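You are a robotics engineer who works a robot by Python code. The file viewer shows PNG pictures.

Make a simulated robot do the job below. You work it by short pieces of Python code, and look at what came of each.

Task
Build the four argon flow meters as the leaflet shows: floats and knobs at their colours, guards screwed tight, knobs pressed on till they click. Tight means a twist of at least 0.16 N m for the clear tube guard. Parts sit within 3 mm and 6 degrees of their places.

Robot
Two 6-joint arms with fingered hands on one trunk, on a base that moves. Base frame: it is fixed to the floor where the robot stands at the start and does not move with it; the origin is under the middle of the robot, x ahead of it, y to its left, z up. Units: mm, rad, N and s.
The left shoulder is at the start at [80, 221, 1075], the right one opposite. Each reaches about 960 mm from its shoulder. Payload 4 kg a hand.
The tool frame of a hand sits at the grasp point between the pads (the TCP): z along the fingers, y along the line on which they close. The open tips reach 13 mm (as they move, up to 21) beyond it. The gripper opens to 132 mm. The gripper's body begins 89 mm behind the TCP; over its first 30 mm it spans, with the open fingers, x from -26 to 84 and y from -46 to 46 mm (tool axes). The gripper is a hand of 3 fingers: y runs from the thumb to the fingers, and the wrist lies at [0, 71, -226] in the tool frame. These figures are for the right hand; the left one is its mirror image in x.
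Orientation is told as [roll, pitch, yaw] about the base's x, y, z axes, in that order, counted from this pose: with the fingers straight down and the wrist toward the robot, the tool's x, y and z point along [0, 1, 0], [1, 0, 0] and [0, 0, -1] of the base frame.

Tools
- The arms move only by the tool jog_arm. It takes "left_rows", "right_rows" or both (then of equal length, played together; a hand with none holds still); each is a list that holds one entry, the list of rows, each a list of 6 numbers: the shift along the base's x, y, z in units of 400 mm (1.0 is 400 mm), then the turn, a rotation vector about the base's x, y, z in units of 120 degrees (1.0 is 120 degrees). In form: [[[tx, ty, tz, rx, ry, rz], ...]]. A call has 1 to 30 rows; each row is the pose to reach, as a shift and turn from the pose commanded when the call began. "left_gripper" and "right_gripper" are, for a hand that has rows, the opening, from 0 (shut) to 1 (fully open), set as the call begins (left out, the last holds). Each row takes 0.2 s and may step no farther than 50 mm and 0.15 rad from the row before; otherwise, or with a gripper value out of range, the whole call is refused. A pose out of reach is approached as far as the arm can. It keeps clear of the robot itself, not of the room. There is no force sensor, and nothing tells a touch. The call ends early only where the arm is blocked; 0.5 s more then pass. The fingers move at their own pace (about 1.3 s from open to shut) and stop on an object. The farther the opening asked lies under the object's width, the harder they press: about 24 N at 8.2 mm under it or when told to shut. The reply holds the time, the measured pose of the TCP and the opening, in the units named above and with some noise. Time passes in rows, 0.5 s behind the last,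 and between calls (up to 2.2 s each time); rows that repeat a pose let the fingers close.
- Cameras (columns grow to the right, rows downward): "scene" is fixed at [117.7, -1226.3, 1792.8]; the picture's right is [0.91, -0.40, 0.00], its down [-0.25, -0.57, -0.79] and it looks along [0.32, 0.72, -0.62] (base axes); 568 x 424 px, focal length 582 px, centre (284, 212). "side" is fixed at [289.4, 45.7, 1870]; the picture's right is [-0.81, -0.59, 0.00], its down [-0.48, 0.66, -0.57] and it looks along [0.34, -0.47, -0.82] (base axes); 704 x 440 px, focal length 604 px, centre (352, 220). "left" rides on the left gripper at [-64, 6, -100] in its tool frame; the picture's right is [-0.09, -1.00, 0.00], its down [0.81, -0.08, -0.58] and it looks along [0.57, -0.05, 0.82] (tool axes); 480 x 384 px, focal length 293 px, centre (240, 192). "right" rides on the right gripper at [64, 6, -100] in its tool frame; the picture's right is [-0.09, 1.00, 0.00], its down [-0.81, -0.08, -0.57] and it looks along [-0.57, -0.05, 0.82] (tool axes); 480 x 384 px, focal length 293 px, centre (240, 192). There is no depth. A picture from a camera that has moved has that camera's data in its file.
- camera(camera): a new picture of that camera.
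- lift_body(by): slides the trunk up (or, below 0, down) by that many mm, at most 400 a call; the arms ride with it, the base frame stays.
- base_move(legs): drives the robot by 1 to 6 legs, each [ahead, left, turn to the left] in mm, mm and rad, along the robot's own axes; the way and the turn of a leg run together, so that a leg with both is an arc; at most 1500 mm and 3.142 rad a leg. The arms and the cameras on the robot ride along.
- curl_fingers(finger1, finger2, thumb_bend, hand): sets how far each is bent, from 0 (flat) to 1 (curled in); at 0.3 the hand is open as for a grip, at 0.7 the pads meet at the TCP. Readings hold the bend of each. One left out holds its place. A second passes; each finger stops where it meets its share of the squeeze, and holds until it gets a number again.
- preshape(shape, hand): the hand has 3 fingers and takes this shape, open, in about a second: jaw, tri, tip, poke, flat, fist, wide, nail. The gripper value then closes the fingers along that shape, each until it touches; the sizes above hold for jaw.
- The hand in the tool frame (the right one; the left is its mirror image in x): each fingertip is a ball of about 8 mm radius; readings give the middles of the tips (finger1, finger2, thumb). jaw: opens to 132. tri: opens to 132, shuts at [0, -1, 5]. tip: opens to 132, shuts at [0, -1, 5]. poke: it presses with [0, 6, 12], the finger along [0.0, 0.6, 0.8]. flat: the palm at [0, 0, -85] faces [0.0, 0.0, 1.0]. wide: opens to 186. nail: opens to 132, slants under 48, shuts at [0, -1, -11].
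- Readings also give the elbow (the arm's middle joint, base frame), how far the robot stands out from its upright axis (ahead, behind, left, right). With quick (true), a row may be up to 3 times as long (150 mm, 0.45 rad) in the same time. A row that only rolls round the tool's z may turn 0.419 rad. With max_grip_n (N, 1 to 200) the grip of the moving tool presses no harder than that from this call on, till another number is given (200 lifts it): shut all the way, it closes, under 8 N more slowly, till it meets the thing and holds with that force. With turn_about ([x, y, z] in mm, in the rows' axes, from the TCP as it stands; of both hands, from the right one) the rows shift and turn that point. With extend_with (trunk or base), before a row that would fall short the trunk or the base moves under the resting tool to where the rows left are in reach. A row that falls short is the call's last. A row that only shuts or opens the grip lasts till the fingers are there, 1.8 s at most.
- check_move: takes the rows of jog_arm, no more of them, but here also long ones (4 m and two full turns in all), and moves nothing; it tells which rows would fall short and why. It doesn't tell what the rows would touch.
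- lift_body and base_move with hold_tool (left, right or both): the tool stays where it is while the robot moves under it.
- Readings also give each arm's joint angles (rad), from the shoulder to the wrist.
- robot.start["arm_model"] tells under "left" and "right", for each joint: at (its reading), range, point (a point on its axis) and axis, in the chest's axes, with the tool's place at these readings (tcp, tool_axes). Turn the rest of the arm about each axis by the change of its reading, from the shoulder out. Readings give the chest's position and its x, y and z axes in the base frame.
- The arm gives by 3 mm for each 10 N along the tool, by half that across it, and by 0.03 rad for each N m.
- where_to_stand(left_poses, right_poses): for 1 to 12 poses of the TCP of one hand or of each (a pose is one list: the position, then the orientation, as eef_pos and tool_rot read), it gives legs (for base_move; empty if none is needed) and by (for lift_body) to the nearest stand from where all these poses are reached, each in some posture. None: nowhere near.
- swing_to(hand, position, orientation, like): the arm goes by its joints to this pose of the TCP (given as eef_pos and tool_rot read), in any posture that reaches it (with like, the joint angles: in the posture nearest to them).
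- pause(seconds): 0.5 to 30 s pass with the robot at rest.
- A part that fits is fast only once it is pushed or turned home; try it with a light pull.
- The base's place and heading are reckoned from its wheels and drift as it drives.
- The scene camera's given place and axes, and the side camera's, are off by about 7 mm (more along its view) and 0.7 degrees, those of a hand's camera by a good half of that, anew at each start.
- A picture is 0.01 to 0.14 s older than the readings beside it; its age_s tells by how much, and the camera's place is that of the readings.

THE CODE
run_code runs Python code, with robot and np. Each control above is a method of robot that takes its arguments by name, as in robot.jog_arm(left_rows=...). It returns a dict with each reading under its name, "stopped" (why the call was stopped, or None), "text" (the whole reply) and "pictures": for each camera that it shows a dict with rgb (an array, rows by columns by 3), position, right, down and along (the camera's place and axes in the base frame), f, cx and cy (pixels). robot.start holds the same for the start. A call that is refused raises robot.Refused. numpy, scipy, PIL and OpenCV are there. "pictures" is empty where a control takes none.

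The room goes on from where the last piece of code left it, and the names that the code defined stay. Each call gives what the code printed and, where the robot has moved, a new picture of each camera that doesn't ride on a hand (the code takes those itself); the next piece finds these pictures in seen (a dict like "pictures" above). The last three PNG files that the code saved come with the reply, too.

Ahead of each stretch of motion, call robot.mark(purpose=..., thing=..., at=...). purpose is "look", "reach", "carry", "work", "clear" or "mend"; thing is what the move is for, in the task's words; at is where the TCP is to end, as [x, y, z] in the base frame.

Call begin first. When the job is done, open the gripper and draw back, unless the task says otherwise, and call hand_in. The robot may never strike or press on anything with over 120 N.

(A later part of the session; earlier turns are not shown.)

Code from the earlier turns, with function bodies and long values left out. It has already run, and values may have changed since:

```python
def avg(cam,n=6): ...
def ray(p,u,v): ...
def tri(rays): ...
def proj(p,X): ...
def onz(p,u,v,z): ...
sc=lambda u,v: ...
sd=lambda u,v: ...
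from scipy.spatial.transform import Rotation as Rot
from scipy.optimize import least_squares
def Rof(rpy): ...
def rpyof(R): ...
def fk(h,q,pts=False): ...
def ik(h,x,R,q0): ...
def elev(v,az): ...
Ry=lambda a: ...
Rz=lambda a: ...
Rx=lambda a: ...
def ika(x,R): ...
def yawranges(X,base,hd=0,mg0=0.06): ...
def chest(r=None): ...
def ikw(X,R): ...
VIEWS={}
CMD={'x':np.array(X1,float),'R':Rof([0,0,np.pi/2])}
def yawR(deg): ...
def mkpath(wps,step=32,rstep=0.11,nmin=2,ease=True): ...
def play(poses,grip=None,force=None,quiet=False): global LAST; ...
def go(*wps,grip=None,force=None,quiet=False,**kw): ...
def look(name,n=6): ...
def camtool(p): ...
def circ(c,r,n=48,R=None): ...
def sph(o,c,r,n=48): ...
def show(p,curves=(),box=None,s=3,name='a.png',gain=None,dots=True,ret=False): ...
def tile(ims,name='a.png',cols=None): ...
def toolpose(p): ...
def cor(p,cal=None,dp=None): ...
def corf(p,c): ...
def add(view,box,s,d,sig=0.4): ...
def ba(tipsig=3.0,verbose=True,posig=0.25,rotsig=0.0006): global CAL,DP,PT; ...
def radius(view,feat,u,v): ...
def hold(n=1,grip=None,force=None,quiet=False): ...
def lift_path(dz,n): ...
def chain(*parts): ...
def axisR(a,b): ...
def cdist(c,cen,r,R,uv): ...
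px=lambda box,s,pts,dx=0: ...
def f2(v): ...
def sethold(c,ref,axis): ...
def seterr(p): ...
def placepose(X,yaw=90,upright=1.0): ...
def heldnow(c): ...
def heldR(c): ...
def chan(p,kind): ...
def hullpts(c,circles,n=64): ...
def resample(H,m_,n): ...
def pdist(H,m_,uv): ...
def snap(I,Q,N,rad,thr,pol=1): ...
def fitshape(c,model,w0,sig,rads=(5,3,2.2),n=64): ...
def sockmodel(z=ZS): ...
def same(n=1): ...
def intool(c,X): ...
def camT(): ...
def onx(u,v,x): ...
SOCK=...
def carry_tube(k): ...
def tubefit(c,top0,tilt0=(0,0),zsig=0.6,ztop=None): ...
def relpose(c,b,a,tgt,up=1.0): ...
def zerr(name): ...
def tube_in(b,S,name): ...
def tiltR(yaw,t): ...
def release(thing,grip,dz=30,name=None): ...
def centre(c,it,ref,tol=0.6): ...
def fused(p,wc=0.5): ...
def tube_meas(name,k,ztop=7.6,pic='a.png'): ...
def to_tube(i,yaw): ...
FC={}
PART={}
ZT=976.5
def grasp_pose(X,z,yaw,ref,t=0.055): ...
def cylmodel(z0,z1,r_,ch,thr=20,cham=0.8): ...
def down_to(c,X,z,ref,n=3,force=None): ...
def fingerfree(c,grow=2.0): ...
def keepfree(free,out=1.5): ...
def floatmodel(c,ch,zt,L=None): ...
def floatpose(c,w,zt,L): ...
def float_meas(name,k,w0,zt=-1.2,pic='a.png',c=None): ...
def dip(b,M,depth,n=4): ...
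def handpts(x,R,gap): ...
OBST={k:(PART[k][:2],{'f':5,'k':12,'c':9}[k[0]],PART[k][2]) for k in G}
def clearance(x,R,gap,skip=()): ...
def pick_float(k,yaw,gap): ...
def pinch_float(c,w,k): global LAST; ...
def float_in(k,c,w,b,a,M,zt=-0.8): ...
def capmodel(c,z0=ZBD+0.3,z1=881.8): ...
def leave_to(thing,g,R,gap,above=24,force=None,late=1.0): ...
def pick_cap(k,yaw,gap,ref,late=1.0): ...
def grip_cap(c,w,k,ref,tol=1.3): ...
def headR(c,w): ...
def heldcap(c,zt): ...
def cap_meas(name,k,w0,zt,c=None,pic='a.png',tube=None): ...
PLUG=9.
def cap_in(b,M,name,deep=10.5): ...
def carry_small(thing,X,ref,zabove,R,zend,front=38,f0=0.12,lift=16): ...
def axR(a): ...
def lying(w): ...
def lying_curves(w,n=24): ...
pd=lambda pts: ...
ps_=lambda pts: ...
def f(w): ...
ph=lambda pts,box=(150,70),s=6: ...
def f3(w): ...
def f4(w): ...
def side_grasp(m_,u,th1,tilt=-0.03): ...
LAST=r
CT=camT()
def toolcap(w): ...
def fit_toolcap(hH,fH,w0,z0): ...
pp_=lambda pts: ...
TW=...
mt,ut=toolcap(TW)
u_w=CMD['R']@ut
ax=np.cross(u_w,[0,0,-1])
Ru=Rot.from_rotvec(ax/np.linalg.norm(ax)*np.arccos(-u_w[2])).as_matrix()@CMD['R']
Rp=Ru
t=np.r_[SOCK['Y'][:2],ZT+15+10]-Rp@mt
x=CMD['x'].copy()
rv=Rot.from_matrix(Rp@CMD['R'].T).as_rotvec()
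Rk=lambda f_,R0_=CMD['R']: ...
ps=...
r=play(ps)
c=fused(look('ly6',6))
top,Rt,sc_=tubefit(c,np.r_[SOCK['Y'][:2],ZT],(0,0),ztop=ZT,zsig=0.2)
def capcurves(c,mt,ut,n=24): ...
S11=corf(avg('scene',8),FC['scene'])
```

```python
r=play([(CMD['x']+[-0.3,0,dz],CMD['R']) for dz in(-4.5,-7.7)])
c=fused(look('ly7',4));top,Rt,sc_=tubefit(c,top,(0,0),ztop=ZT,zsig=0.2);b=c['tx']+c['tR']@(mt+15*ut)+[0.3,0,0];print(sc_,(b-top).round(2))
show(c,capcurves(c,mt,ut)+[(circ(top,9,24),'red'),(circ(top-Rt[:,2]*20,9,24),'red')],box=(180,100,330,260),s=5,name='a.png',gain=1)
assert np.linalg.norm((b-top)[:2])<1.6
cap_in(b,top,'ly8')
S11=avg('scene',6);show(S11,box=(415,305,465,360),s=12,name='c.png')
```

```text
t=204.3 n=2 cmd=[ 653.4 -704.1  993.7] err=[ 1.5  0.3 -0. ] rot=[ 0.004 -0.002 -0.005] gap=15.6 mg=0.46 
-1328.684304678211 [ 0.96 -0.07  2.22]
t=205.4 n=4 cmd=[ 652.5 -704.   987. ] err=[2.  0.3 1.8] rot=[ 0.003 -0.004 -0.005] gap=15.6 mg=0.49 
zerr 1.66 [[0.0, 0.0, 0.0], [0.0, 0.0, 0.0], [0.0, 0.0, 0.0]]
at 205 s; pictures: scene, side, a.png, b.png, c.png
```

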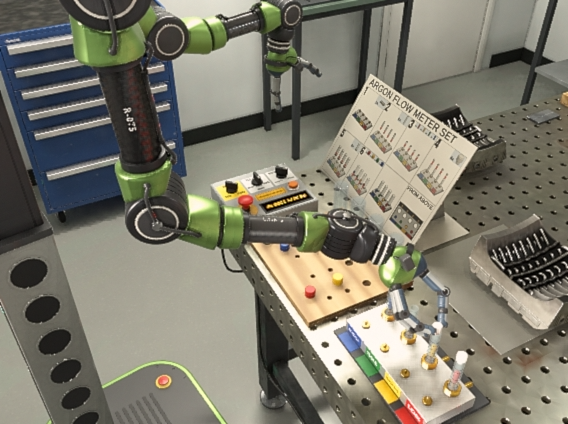

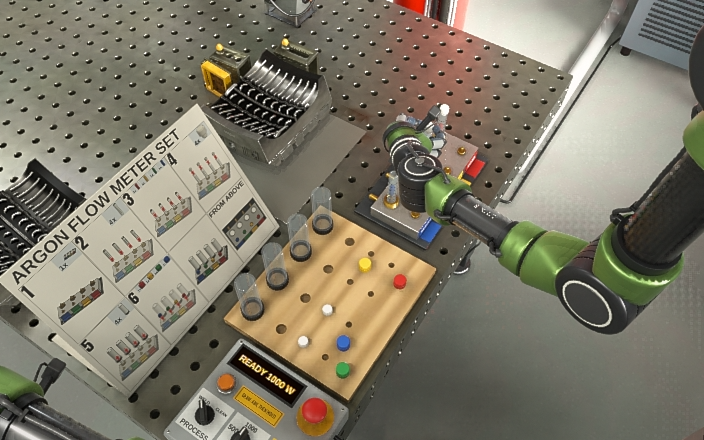

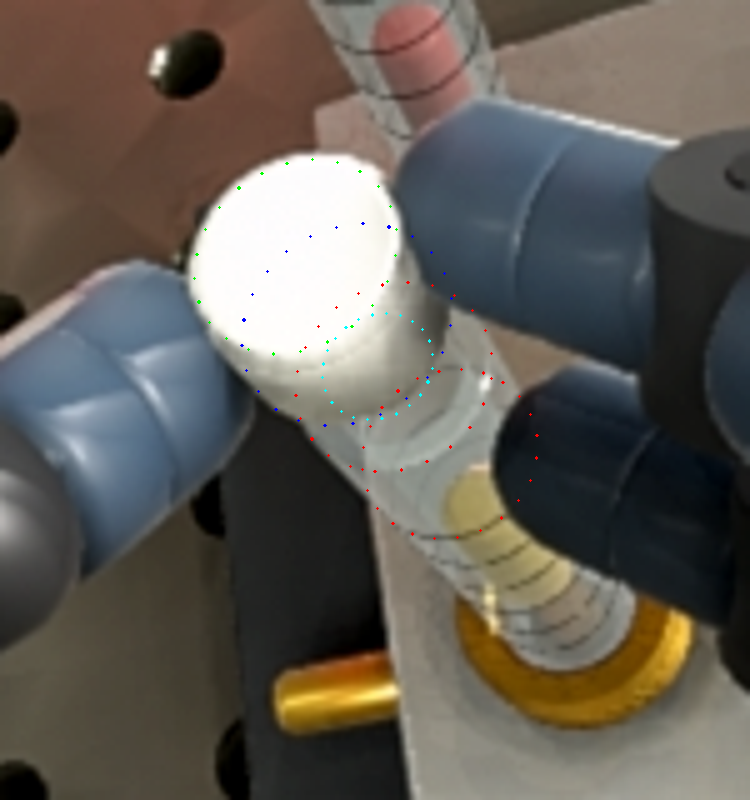

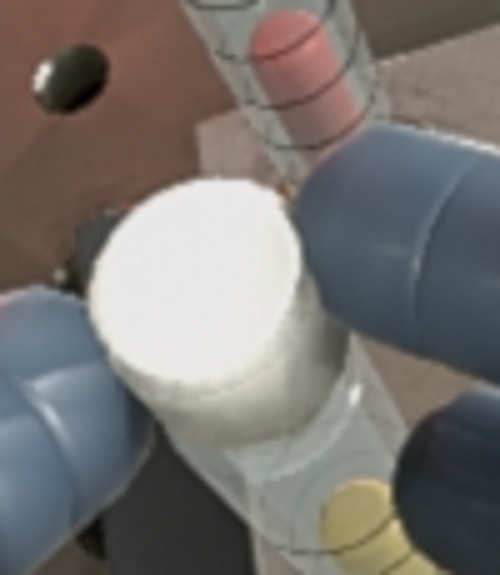

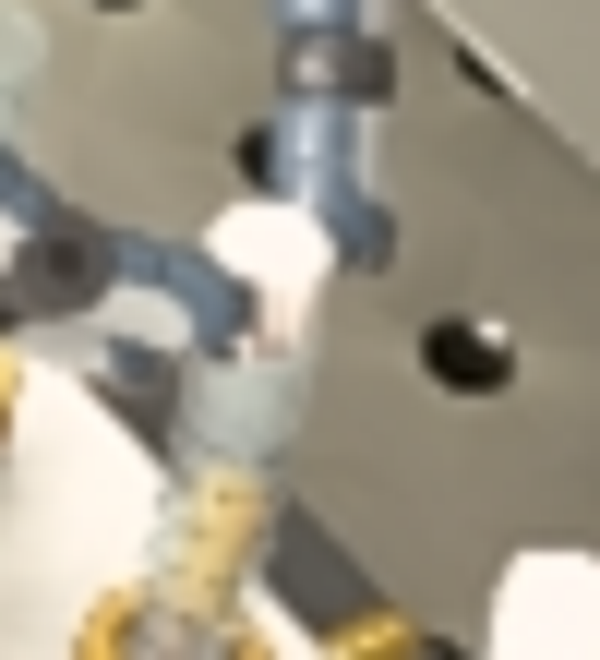

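```python
p=look('ly8',6);c=fused(p,wc=0.0)
def fkw(r):
    cpos,A=chest(r);x,R=fk('right',r['right_joint angles']);return cpos+A@x,A@R
print([ (fkw(VIEWS[k]['r'])[0]-VIEWS[k]['cmd'][0]).round(1).tolist() for k in('ly6','ly7','ly8')],[(toolpose(VIEWS[k])[0]-VIEWS[k]['cmd'][0]).round(1).tolist() for k in('ly6','ly7','ly8')])
for k in('ly6','ly7','ly8'):
    cc=fused(VIEWS[k],wc=1.0);t_,Rt,sc_=tubefit(cc,top,(0,0),ztop=ZT,zsig=3);w,E,e=fitshape(cc,lambda w:[m_[:4]+(keepfree(fingerfree(cc)),) for m_ in sockmodel()(w)],SOCK['Y'][:2],[3,3])
    print(k,t_.round(2),Rt[:,2].round(3),round(sc_),'sock',w.round(2),'tip',(cc['tx']+cc['tR']@(mt+15*ut)-t_).round(2))
t_,Rt,sc_=tubefit(c,top,(0,0),ztop=ZT,zsig=0.2)
tile([show(VIEWS['ly7'],box=(210,120,310,230),s=7,gain=1,ret=True),show(c,capcurves(c,mt,ut)+[(circ(t_,9,24),'red'),(circ(t_-Rt[:,2]*20,9,24),'red')],box=(210,120,310,230),s=7,gain=1,ret=True)],'a.png')
```

```text
[[-1.5, 0.7, 0.6], [-1.1, 0.8, 0.4], [-0.7, 0.4, 2.9]] [[-0.9, 0.6, -0.9], [1.1, 0.3, -0.2], [0.5, -1.4, 1.5]]
ly6 [ 652.2  -712.48  976.58] [ 0.003 -0.003  1.   ] -1540 sock [ 651.31 -711.97] tip [0.01 0.12 9.89]
ly7 [ 651.38 -712.42  976.14] [-0.007 -0.003  1.   ] -1324 sock [ 650.69 -711.72] tip [0.54 0.07 2.63]
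ly8 [ 652.66 -712.87  972.37] [ 0.003 -0.007  1.   ] -1428 sock [ 651.08 -711.02] tip [-1.66  0.58 -0.31]
at 205 s; pictures: a.png
```

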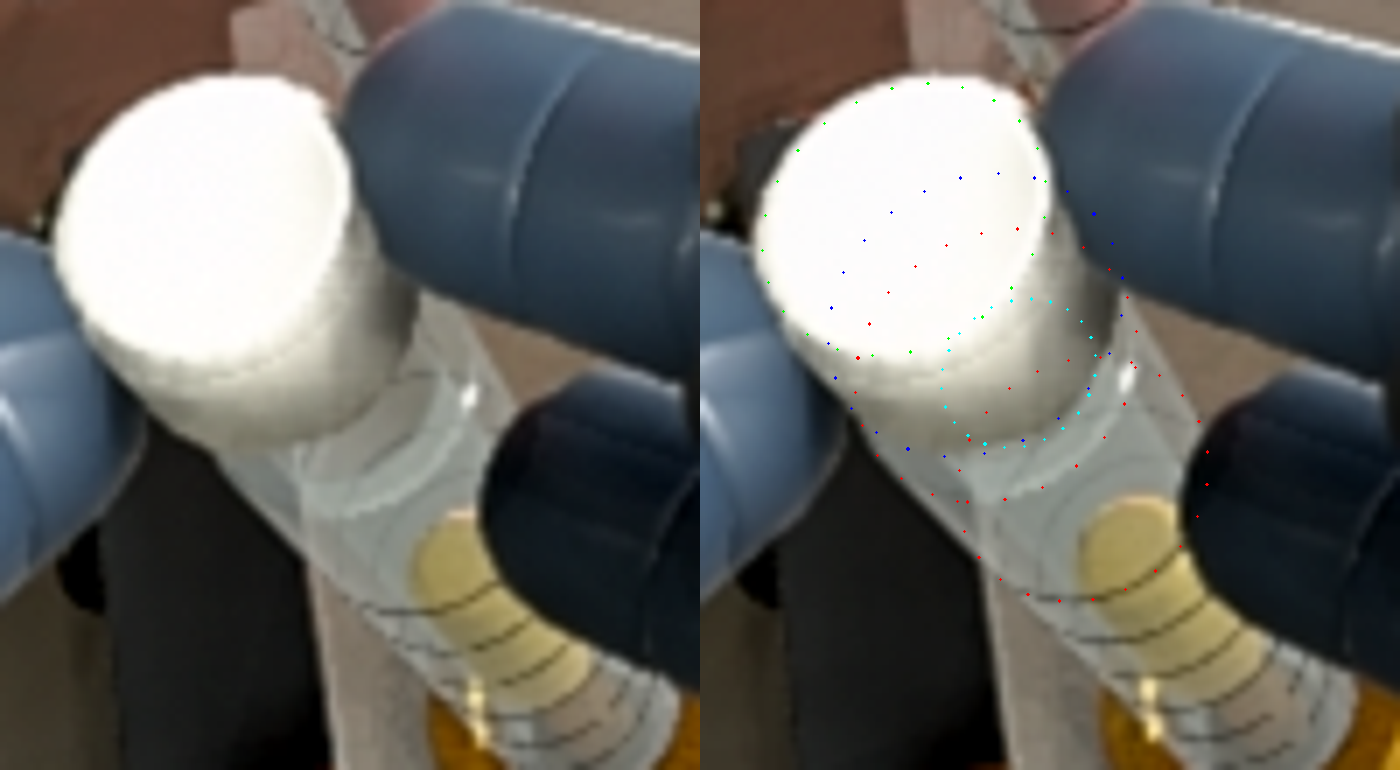

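```python
def zerr3(name):
    p=look(name,4);z=CMD['x'][2];v=[toolpose(p)[0][2]-z,LAST['right_eef_pos'][2]-z,fkw(LAST)[0][2]-z];return float(np.mean(v)),np.round(v,1)
x=CMD['x'].copy();R=CMD['R']
r=play([(x+d,R) for d in([0.3,0,3.2],[1.1,0,3.4],[1.1,0,1.5],[1.1,0,-0.5])])
print(zerr3('ly9'));c=fused(VIEWS['ly9'])
t_,Rt,sc_=tubefit(c,top,(0,0),ztop=ZT,zsig=0.2);print(t_.round(1),Rt[:,2].round(3),(c['tx']+c['tR']@(mt+15*ut)-t_).round(2))
tile([show(VIEWS['ly8'],box=(210,120,310,230),s=7,gain=1,ret=True),show(c,capcurves(c,mt,ut)+[(circ(t_,9,24),'red'),(circ(t_-Rt[:,2]*20,9,24),'red')],box=(210,120,310,230),s=7,gain=1,ret=True)],'a.png')
```

```text
t=206.5 n=4 cmd=[ 653.6 -704.   986.5] err=[0.7 1.1 0.4] rot=[ 0.004 -0.002 -0.005] gap=15.6 mg=0.51 
(0.7515886430651714, array([0.8, 0.4, 1.1]))
[ 651.9 -711.3  976.5] [0.004 0.001 1.   ] [ 0.26 -0.81 -4.63]
at 206 s; pictures: scene, side, a.png
```

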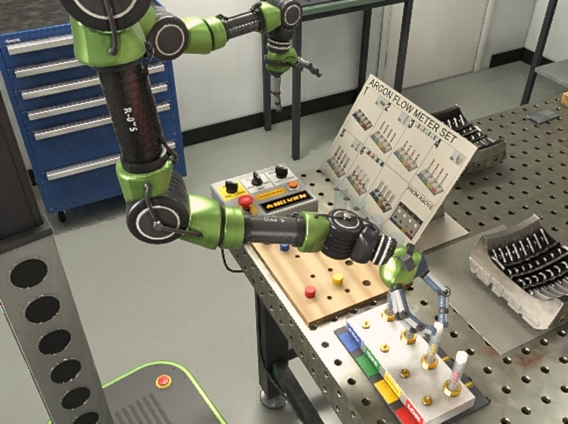

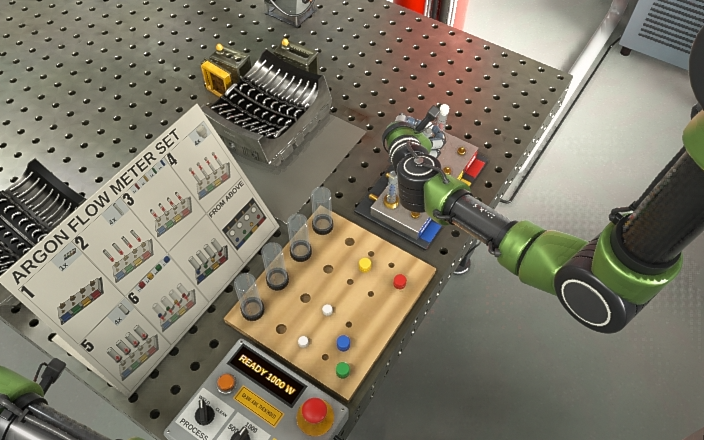

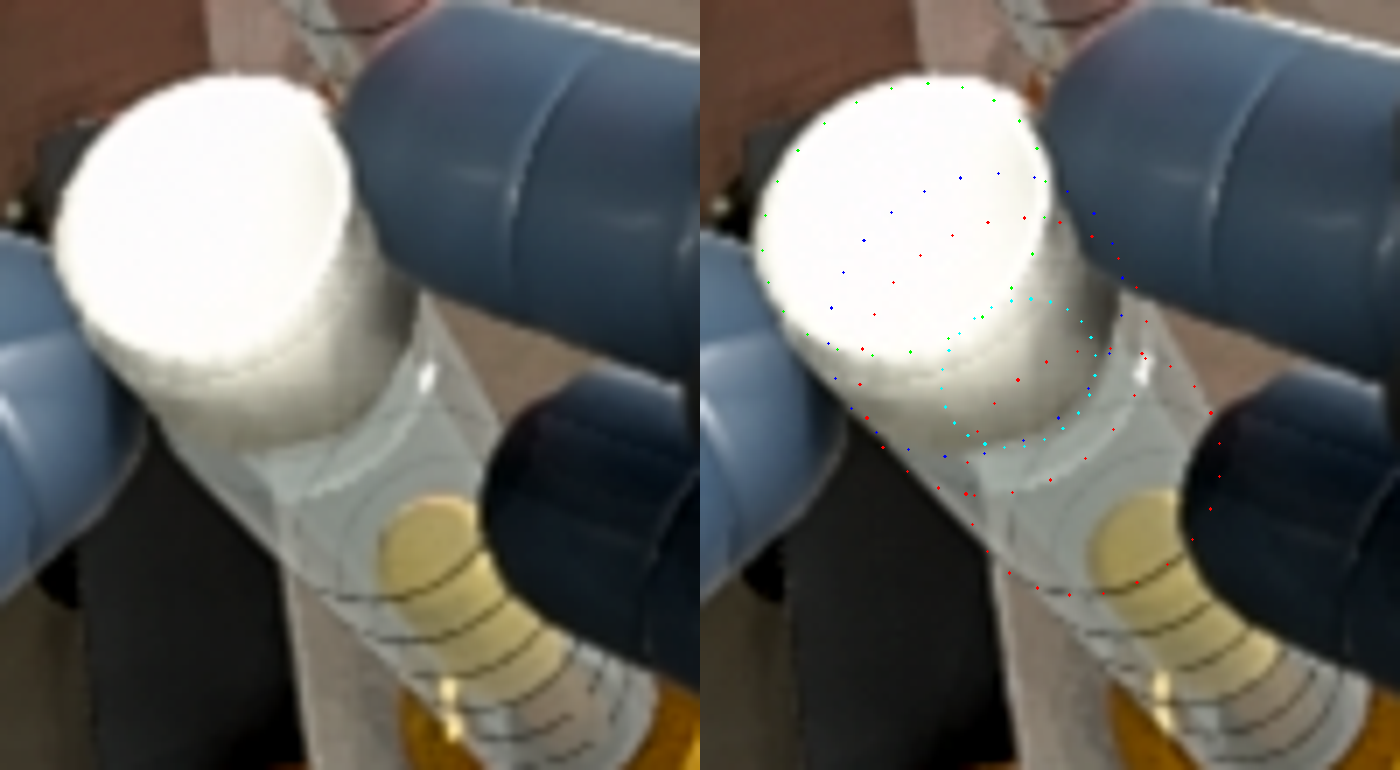

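```python
x=CMD['x'].copy()
r=play([(x+[0,0.2,dz],R) for dz in(-2,-4,-5.5)])
print(zerr3('ly10'),r['right_fingertips']);c=fused(VIEWS['ly10'])
tile([show(VIEWS['ly9'],box=(210,120,310,230),s=6,gain=1,ret=True),show(c,box=(210,120,310,230),s=6,gain=1,ret=True)],'a.png')
S11=avg('scene',6);show(S11,box=(415,305,475,385),s=10,name='c.png')
```

```text
t=207.4 n=3 cmd=[ 653.6 -703.8  981. ] err=[ 1.3 -0.1  0.5] rot=[ 0.001 -0.003 -0.004] gap=15.6 mg=0.55 
(1.0519439022253134, array([1.2, 0.5, 1.4])) [[11.8, 15.2, 5.6], [-11.8, 22.1, 5.4], [-0.6, -12.4, 4.0]]
at 207 s; pictures: scene, side, a.png, c.png
```

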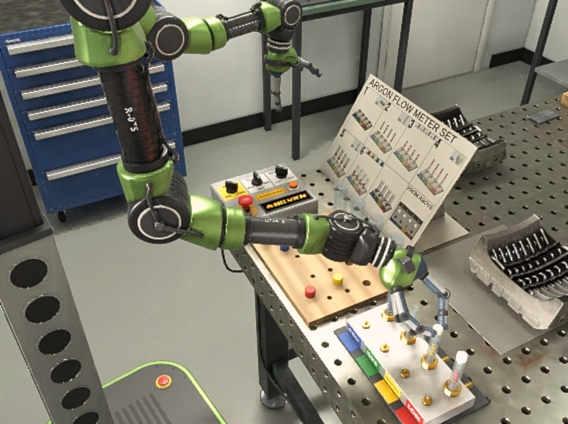

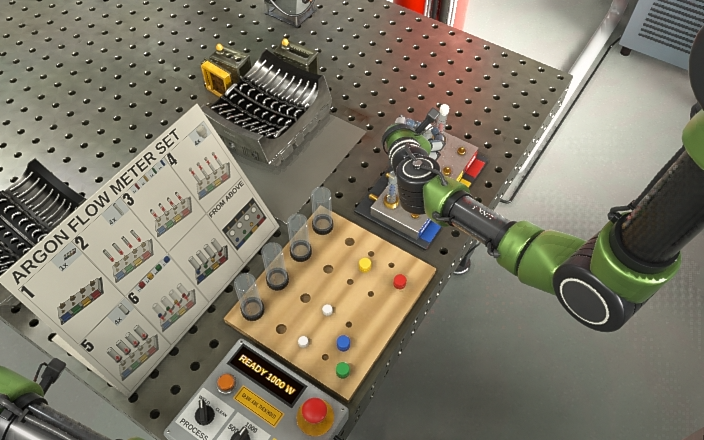

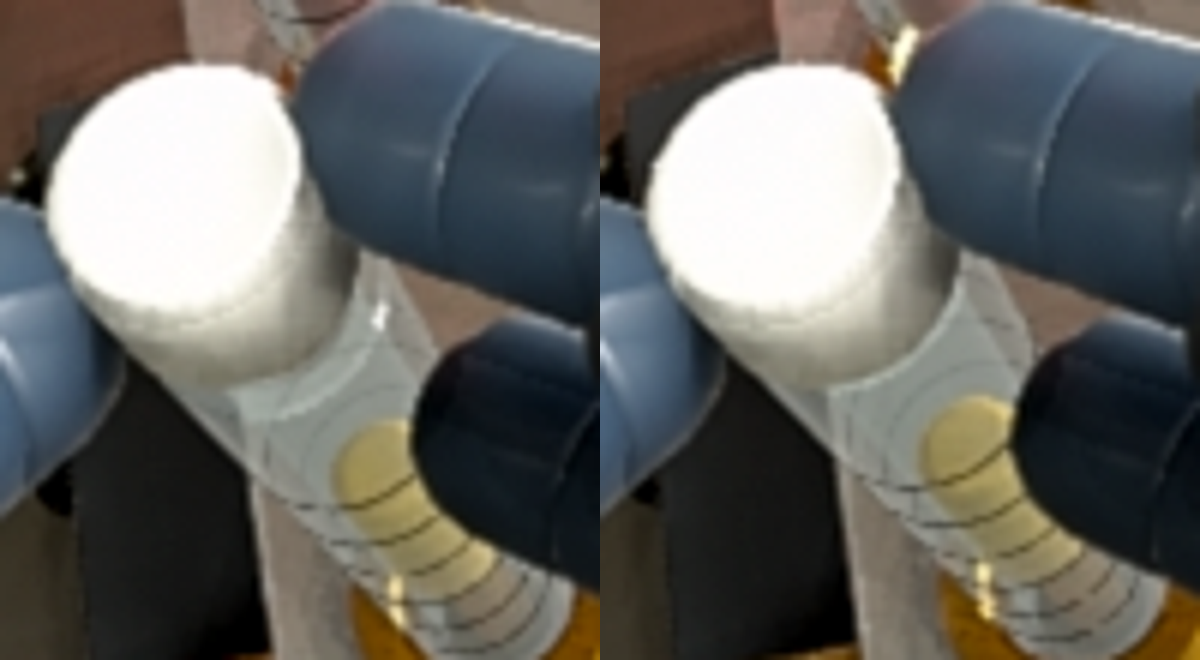

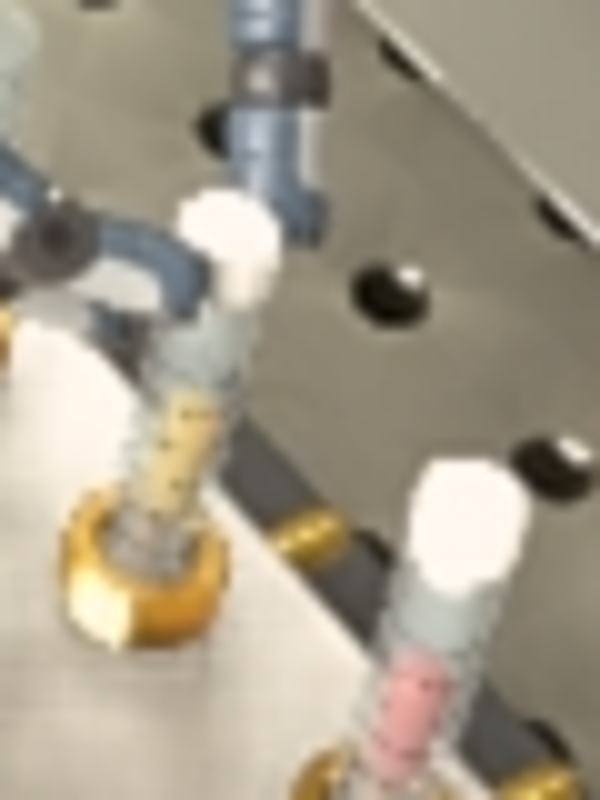

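```python
OBST['tY']=(SOCK['Y'][:2],9,988.5)
robot.mark(purpose='clear',thing='float stop',at=(CMD['x']+[0,0,50]).tolist())
r=play(chain(same,lambda:lift_path(50,4)),grip=36);print(clearance(CMD['x'],CMD['R'],36))
p=look('relcY',4);show(p,name='c.png',s=2)
CREF=np.array([-2.4,3.2,4.0])
def pick_cap(k,yaw,gap,ref,late=1.0):
    g,R=grasp_pose(PART[k],878.9,yaw,ref,0.05);print('clear',clearance(g,R,gap,[k]))
    r=leave_to('float stop',g,R,gap,above=20,late=late)
    c=fused(look(k+'_0',4));w,E,e=fitshape(c,capmodel(c),PART[k][:2],[3,3],rads=(7,4,2.5));print('cap at',w.round(1),round(e,2),len(E),'shift',(w-PART[k][:2]).round(1),zerr3(k+'_0'))
    show(c,[(E,'red')],name='a.png',s=2);return c,w
c,w=pick_cap('c2',115,24,CREF)
```

```text
t=209.7 n=5 cmd=[ 653.6 -703.8 1031. ] err=[1.  0.6 1. ] rot=[ 0.003 -0.002 -0.002] gap=35.4 mg=0.25 
(18.7, 'tY')
clear (20.9, 'kB')
path clearance (23.3, 'c2')
t=214.4 n=19 cmd=[ 605.3 -323.5  902.7] err=[0.3 0.5 1.3] rot=[ 0.    -0.001 -0.005] gap=25.1 mg=0.27 
cap at [ 604.8 -319.4] 0.31 62 shift [-1.2  0. ] (2.371203363660811, array([2.5, 1.3, 3.3]))
at 214 s; pictures: scene, side, c.png, a.png
```

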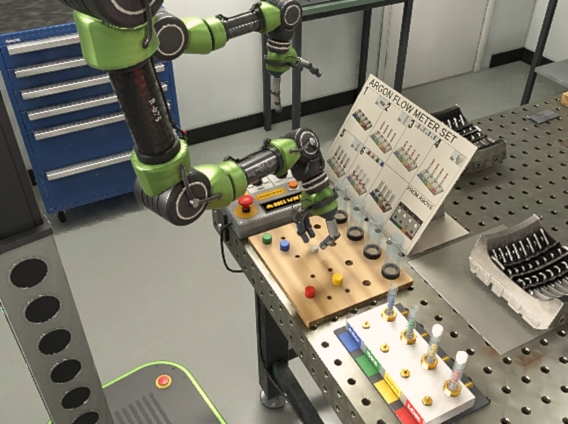

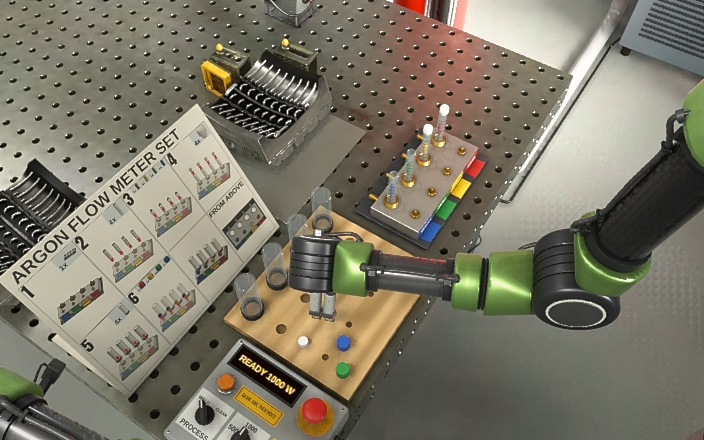

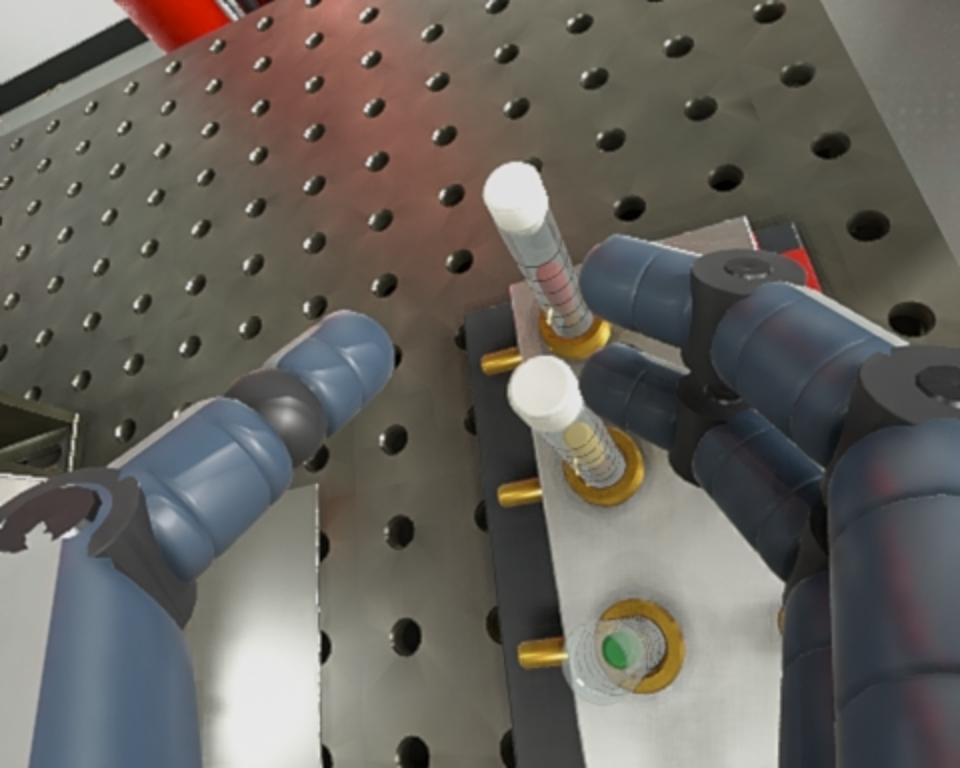

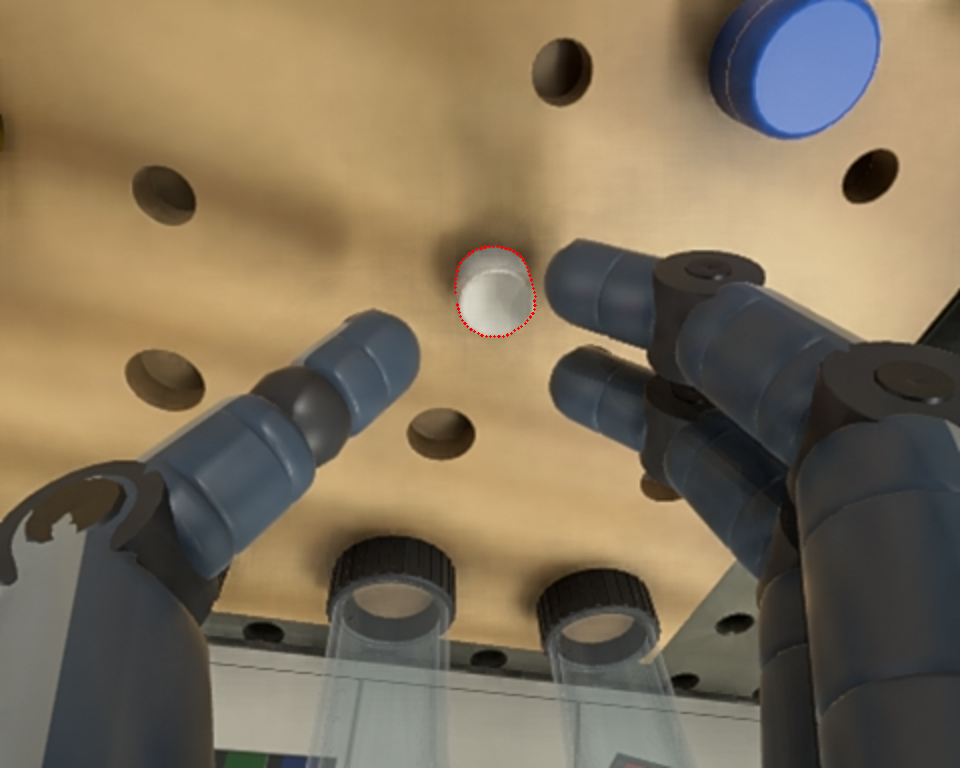

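```python
import inspect
CREF=np.array([-2.4,3.2,4.0]);print(PLUG)
c=fused(look('c2_0b',4));w,E,e=fitshape(c,capmodel(c),w,[3,3],rads=(5,3,2.5));print(w,e,c['tx'],zerr3('c2_0c'))
r=down_to(c,w,879.1,CREF,force=10)
c=fused(look('c2_1',4));w,E,e=fitshape(c,capmodel(c),w,[3,3]);it=intool(c,np.r_[w,881.8]);print('top in tool',it.round(2),round(e,2),r['right_fingertips'],c['tx'],zerr3('c2_1b'))
show(c,[(E,'red')],box=(150,90,350,260),s=4,name='a.png')
```

```text
9.0
[ 604.80290142 -319.38036524] 0.3093355470314223 [ 605.6227326  -323.27291725  903.68472239] (2.371203363660811, array([2.5, 1.3, 3.3]))
t=215.4 n=3 cmd=[ 603.7 -323.7  882. ] err=[ 0.7 -0.6  1.6] rot=[-0.001 -0.004 -0.003] gap=25.1 mg=0.55 
top in tool [-2.57  2.99  1.23] 0.26 [[12.3, 20.5, 4.7], [-12.5, 20.4, 4.9], [-0.1, -20.8, 3.2]] [ 603.88709218 -323.95130345  882.88321263] (2.132166909158476, array([2. , 1.6, 2.8]))
at 215 s; pictures: scene, side, a.png
```

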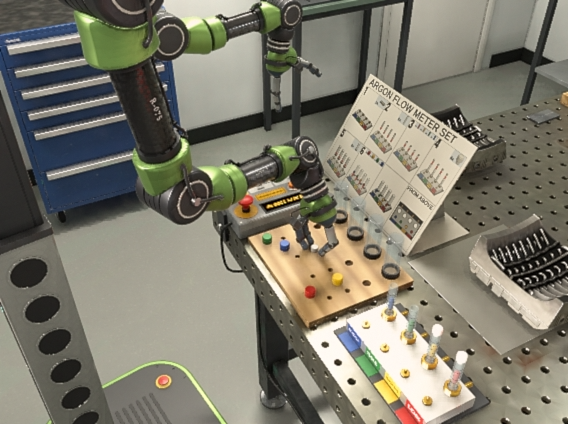

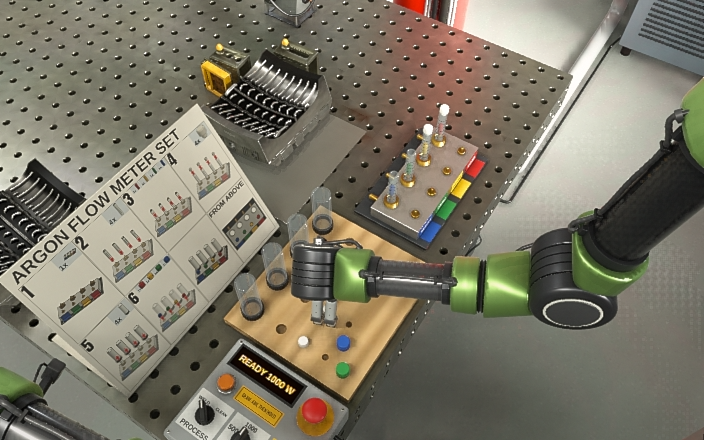

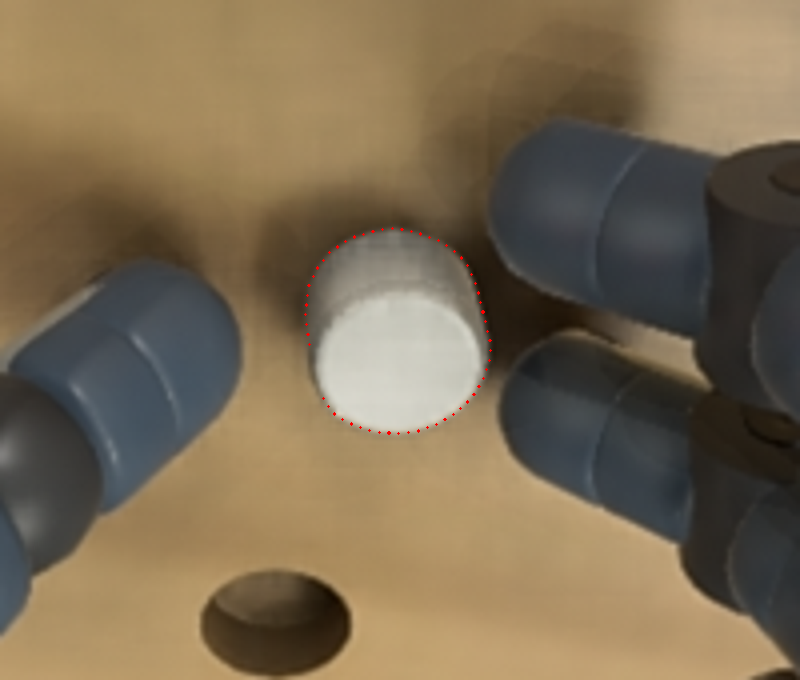

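```python
r=play([(CMD['x']+[0,0,-1.1],CMD['R'])]);print(zerr3('c2_1c'),r['right_fingertips'])
r=hold(1,grip=6,force=10);print(r['right_fingertips'],r['right_bend'])
p=look('c2_2',2);print(zerr3('c2_2b'));show(p,box=(150,90,350,260),s=4,name='a.png')
```

```text
t=215.7 n=1 cmd=[ 603.7 -323.7  880.9] err=[ 0.7 -0.7  2.5] rot=[-0.001 -0.004 -0.003] gap=25.2 mg=0.58 
(3.1345254208045312, array([2.9, 2.5, 4. ])) [[12.3, 20.5, 4.7], [-12.5, 20.4, 4.9], [-0.1, -20.8, 3.2]]
t=217.3 n=1 cmd=[ 603.7 -323.7  880.9] err=[2.  1.  0.4] rot=[-0.    -0.001 -0.004] gap=11.2 mg=0.58 
[[11.6, 7.9, 4.1], [-11.6, 12.9, 6.4], [-0.8, -13.5, 2.7]] [0.7, 0.67, 0.66]
(1.6875238659341296, array([1.7, 0.4, 3. ]))
at 217 s; pictures: scene, side, a.png
```

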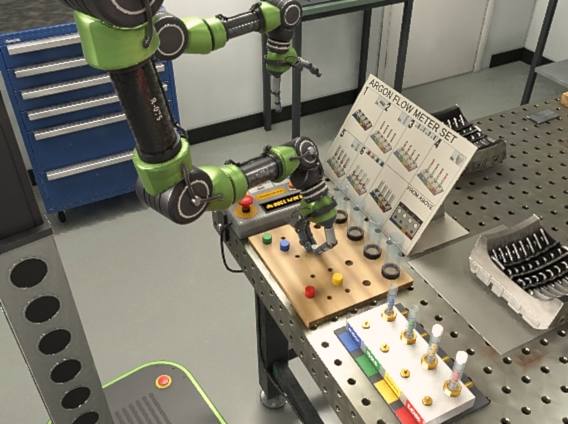

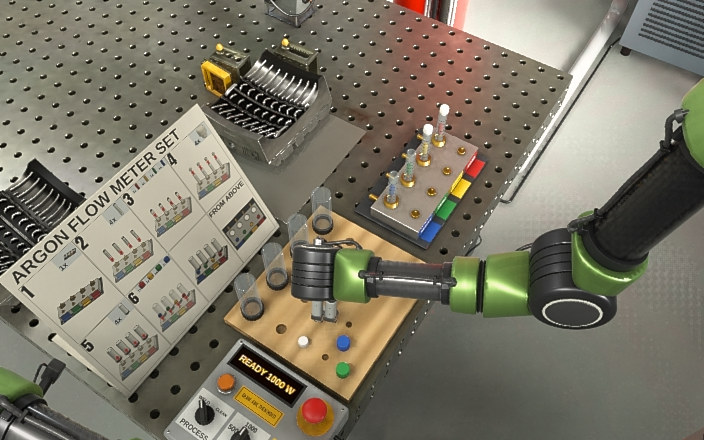

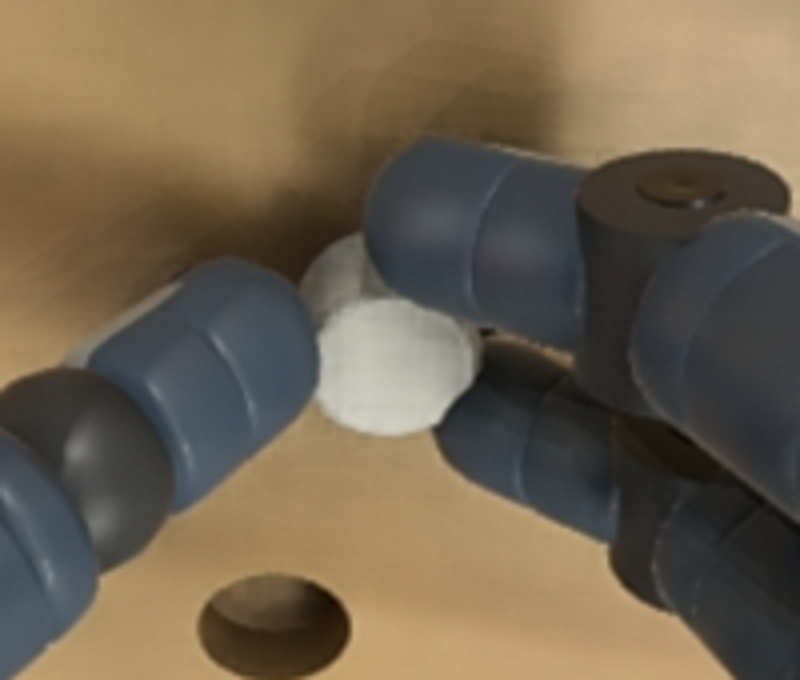

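```python
for k,v in VIEWS.items():
    if k.startswith('c') and 'r' in v: print(k,v['r']['time_s'],v['r']['right_fingertips'],v['r']['right_finger_gap'],v['cmd'][0].round(1),np.round(v['r']['right_eef_pos'],1),toolpose(v)[0].round(1))
```

```text
c4_0 161.4 [[12.0, 22.0, 5.7], [-11.8, 21.2, 4.8], [0.2, -22.1, 3.7]] 25.8 [ 616.3 -469.2  905.3] [ 615.6 -467.6  904.2] [ 615.8 -467.7  905.9]
c4_1 163.2 [[12.0, 22.0, 5.7], [-11.8, 21.2, 4.8], [0.2, -22.1, 3.7]] 25.8 [ 616.8 -471.   883.5] [ 617.4 -470.3  884.3] [ 616.7 -470.1  883. ]
c4_2 164.9 [[11.5, 9.5, 4.0], [-12.3, 12.9, 6.0], [0.1, -13.3, 3.3]] 11.8 [ 616.8 -471.   883.5] [ 615.9 -469.5  882.6] [ 615.5 -470.4  883.3]
c4_3 170.5 [[11.5, 9.5, 4.0], [-11.9, 12.4, 5.2], [0.3, -14.4, 3.7]] 9.8 [ 653.6 -781.9 1010.4] [ 654.2 -782.2 1010.3] [ 652.9 -782.5 1010.7]
c4_4 171.7 [[11.5, 9.5, 4.0], [-11.9, 12.4, 5.2], [0.3, -14.4, 3.7]] 9.8 [ 653.6 -781.5 1001.3] [ 653.3 -781.8 1000.9] [ 653.9 -781.1 1002.3]
c4_5 172.8 [[11.5, 9.5, 4.0], [-11.9, 12.4, 5.2], [0.3, -14.4, 3.7]] 9.8 [ 653.9 -782.1  994.7] [ 654.2 -781.4  993.8] [ 653.7 -782.4  993.8]
c4_5s 173.7 [[11.5, 9.5, 4.0], [-11.9, 12.4, 5.2], [0.3, -14.4, 3.7]] 9.9 [ 653.9 -782.1  988.7] [ 653.2 -782.9  991.6] [ 652.4 -782.4  990.2]
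c3_0 180.3 [[11.7, 21.2, 5.3], [-11.5, 22.5, 5.5], [0.4, -23.1, 3.4]] 28.7 [ 612.  -395.4  905.3] [ 613.4 -396.2  906.2] [ 612.2 -396.8  906. ]
c3_1 181.4 [[11.7, 21.2, 5.3], [-11.5, 22.5, 5.5], [0.4, -23.1, 3.4]] 28.7 [ 610.8 -395.3  882.9] [ 612.  -397.2  883.4] [ 611.7 -395.9  883. ]
c3_2 182.3 [[12.1, 12.0, 3.7], [-12.2, 13.4, 4.1], [-0.2, -12.5, 1.7]] 14.5 [ 610.8 -395.3  882.9] [ 611.6 -397.   883.5] [ 611.2 -395.7  883.1]
c3_2b 183.5 [[12.1, 12.0, 3.7], [-11.4, 11.9, 5.2], [-0.2, -12.5, 1.7]] 12.7 [ 610.8 -395.3  896.9] [ 612.3 -395.1  896. ] [ 610.8 -394.3  897.6]
c3_3 187.2 [[12.0, 10.2, 4.7], [-12.3, 10.7, 5.1], [-0.4, -11.9, 4.2]] 6.3 [ 651.8 -715.5 1008.4] [ 652.6 -717.9 1007.3] [ 651.9 -717.1 1006.8]
c2_0 214.4 [[12.3, 20.5, 4.7], [-12.5, 20.4, 4.9], [-0.1, -20.8, 3.2]] 25.1 [ 605.3 -323.5  902.7] [ 605.6 -323.   904. ] [ 606.4 -323.1  905.3]
c2_0b 214.4 [[12.3, 20.5, 4.7], [-12.5, 20.4, 4.9], [-0.1, -20.8, 3.2]] 25.1 [ 605.3 -323.5  902.7] [ 605.6 -323.   904. ] [ 606.4 -323.1  905.3]
c2_0c 214.4 [[12.3, 20.5, 4.7], [-12.5, 20.4, 4.9], [-0.1, -20.8, 3.2]] 25.1 [ 605.3 -323.5  902.7] [ 605.6 -323.   904. ] [ 606.4 -323.1  905.3]
c2_1 215.4 [[12.3, 20.5, 4.7], [-12.5, 20.4, 4.9], [-0.1, -20.8, 3.2]] 25.1 [ 603.7 -323.7  882. ] [ 604.4 -324.3  883.6] [ 603.8 -324.1  884. ]
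c2_1b 215.4 [[12.3, 20.5, 4.7], [-12.5, 20.4, 4.9], [-0.1, -20.8, 3.2]] 25.1 [ 603.7 -323.7  882. ] [ 604.4 -324.3  883.6] [ 603.8 -324.1  884. ]
c2_1c 215.7 [[12.3, 20.5, 4.7], [-12.5, 20.4, 4.9], [-0.1, -20.8, 3.2]] 25.2 [ 603.7 -323.7  880.9] [ 604.4 -324.4  883.4] [ 603.9 -324.2  883.8]
c2_2 217.3 [[11.6, 7.9, 4.1], [-11.6, 12.9, 6.4], [-0.8, -13.5, 2.7]] 11.2 [ 603.7 -323.7  880.9] [ 605.7 -322.7  881.3] [ 604.2 -324.   882.5]
c2_2b 217.3 [[11.6, 7.9, 4.1], [-11.6, 12.9, 6.4], [-0.8, -13.5, 2.7]] 11.2 [ 603.7 -323.7  880.9] [ 605.7 -322.7  881.3] [ 604.2 -324.   882.5]
at 217 s; pictures: none, as the robot has not moved
```

```python
del OBST['c2']
robot.mark(purpose='carry',thing='float stop',at=[float(SOCK['G'][0]),float(SOCK['G'][1]),991.])
r=play(lift_path(16,3));print(r['right_fingertips'],r['right_bend'])
c=fused(look('c2_2c',4));w,E,e=fitshape(c,heldcap(c,1.5),[-1.9,1.8,0,0],[1.5,1.5,4,3],rads=(3.5,2.5,2.2,2.2));print(w,e)
show(c,[(E,'cyan')],box=(150,90,350,260),s=4,name='a.png')
```

```text
t=218.5 n=3 cmd=[ 603.7 -323.7  896.9] err=[ 0.3 -0.7  0.3] rot=[-0.001 -0.    -0.004] gap=9.9 mg=0.54 
[[11.6, 7.9, 4.1], [-11.6, 12.9, 6.4], [1.2, -13.6, 2.7]] [0.7, 0.67, 0.66]
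[-2.70620113  1.83526245  0.53365409  3.54217608] 0.22471994429601427
at 219 s; pictures: scene, side, a.png
```

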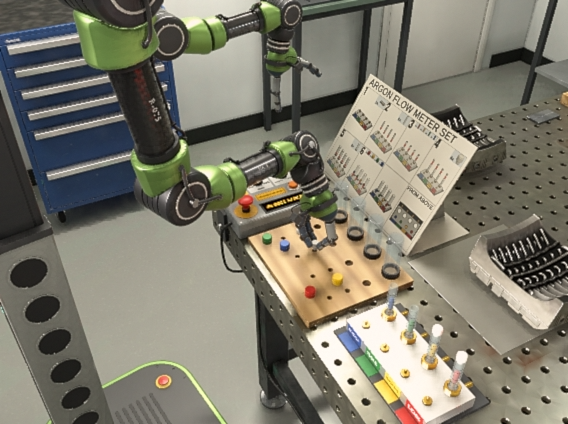

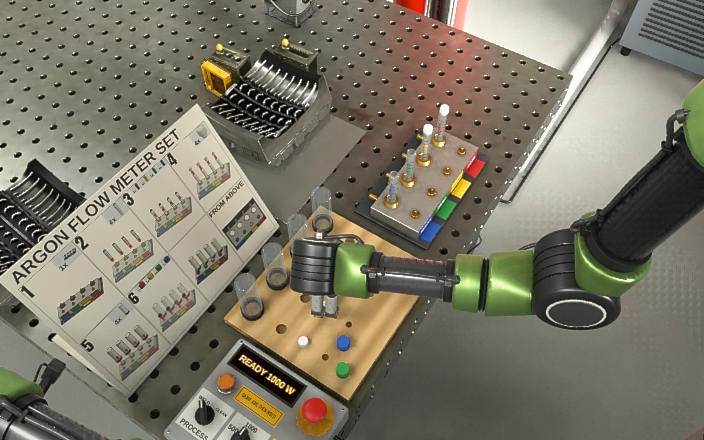

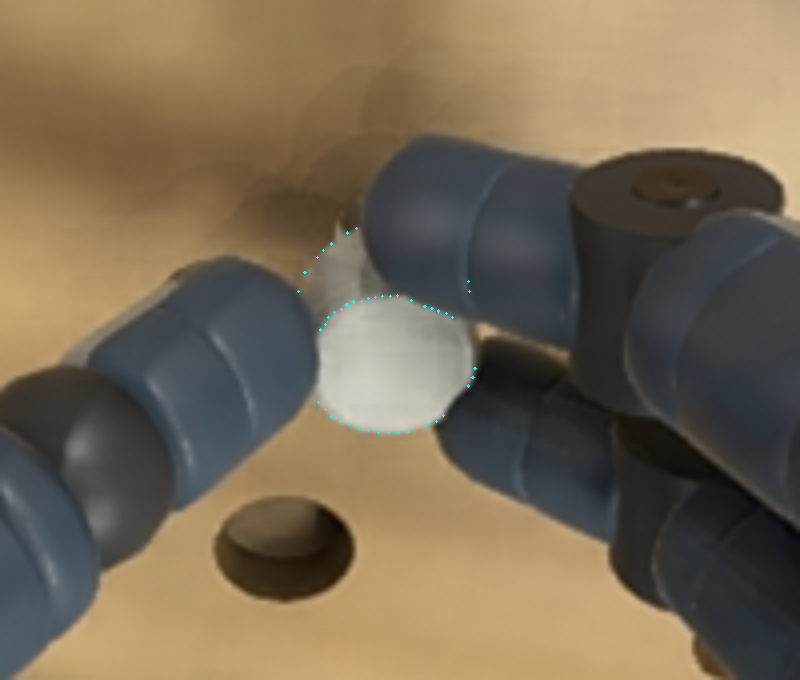

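```python
r=carry_small('float stop',SOCK['G'],[-2.4,1.9,23],ZT+8,tiltR(90,0.04),ZT-9,lift=0);print(r['right_fingertips'])
c,w,b,a,M=cap_meas('c2_3','G',[-2.6,1.9,1,2],1.5)
```

```text
t=222.4 n=13 cmd=[ 646.5 -649.2 1007.4] err=[1.6 1.  1.2] rot=[ 0.001 -0.001  0.003] gap=10.5 mg=0.36 
[[11.6, 7.9, 4.1], [-11.7, 12.2, 4.8], [0.1, -13.3, 2.9]]
cap [-2.9  2.5  0.9  7.7] 0.15 34 tube [ 648.5 -647.4  976.5] [-0.005 -0.013  1.   ] -1221 b-mouth [-0.32  2.05  9.1 ] axis [ 0.075 -0.033  0.997]
at 222 s; pictures: scene, side, a.png
```

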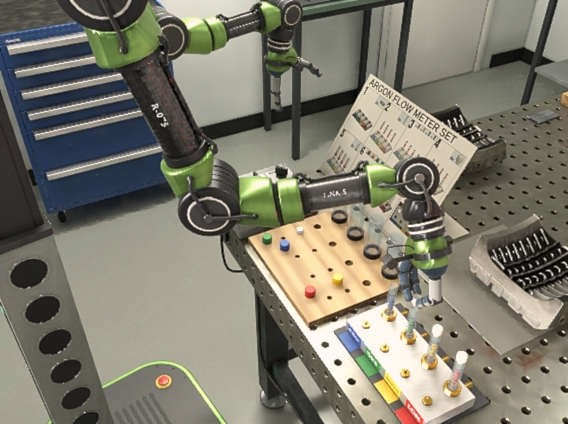

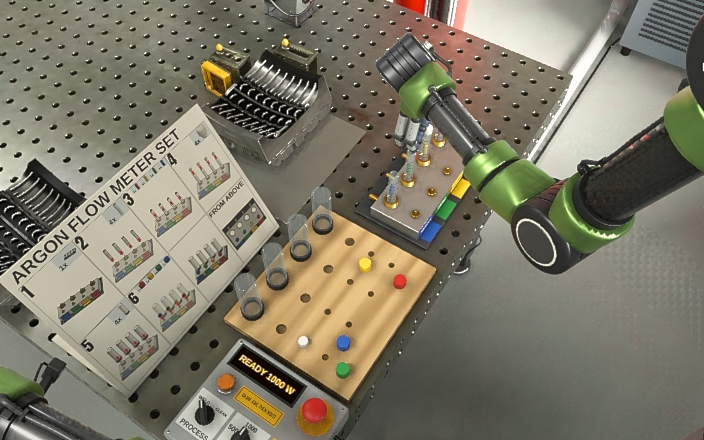

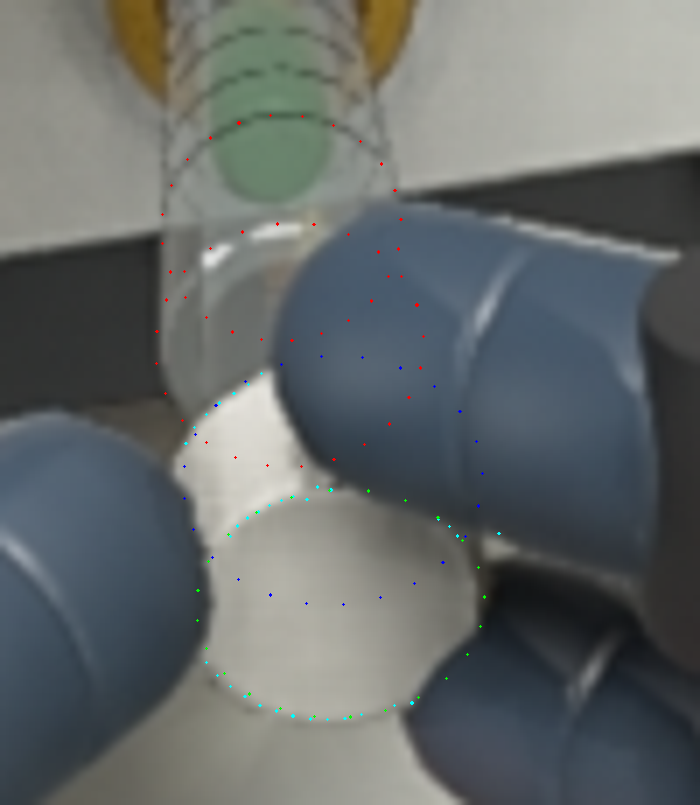

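```python
go(relpose(c,b,a,M+[0,0,2],up=0.6),step=5,rstep=0.04);print(LAST['right_fingertips'])
c,w,b,a,M=cap_meas('c2_4','G',w,1.5,tube=M)
```

```text
t=223.3 n=2 cmd=[ 645.8 -650.8 1000.3] err=[-0.5  0.1 -0.1] rot=[0.001 0.001 0.001] gap=10.5 mg=0.54 
[[11.6, 7.9, 4.1], [-11.7, 12.2, 4.8], [0.1, -13.3, 2.9]]
cap [-2.9  2.1  0.2  6.3] 0.23 37 tube [ 648.7 -647.8  976.5] [-0.008 -0.006  1.   ] -1454 b-mouth [-0.61 -0.37  1.39] axis [ 0.02  -0.019  1.   ]
at 223 s; pictures: scene, side, a.png
```

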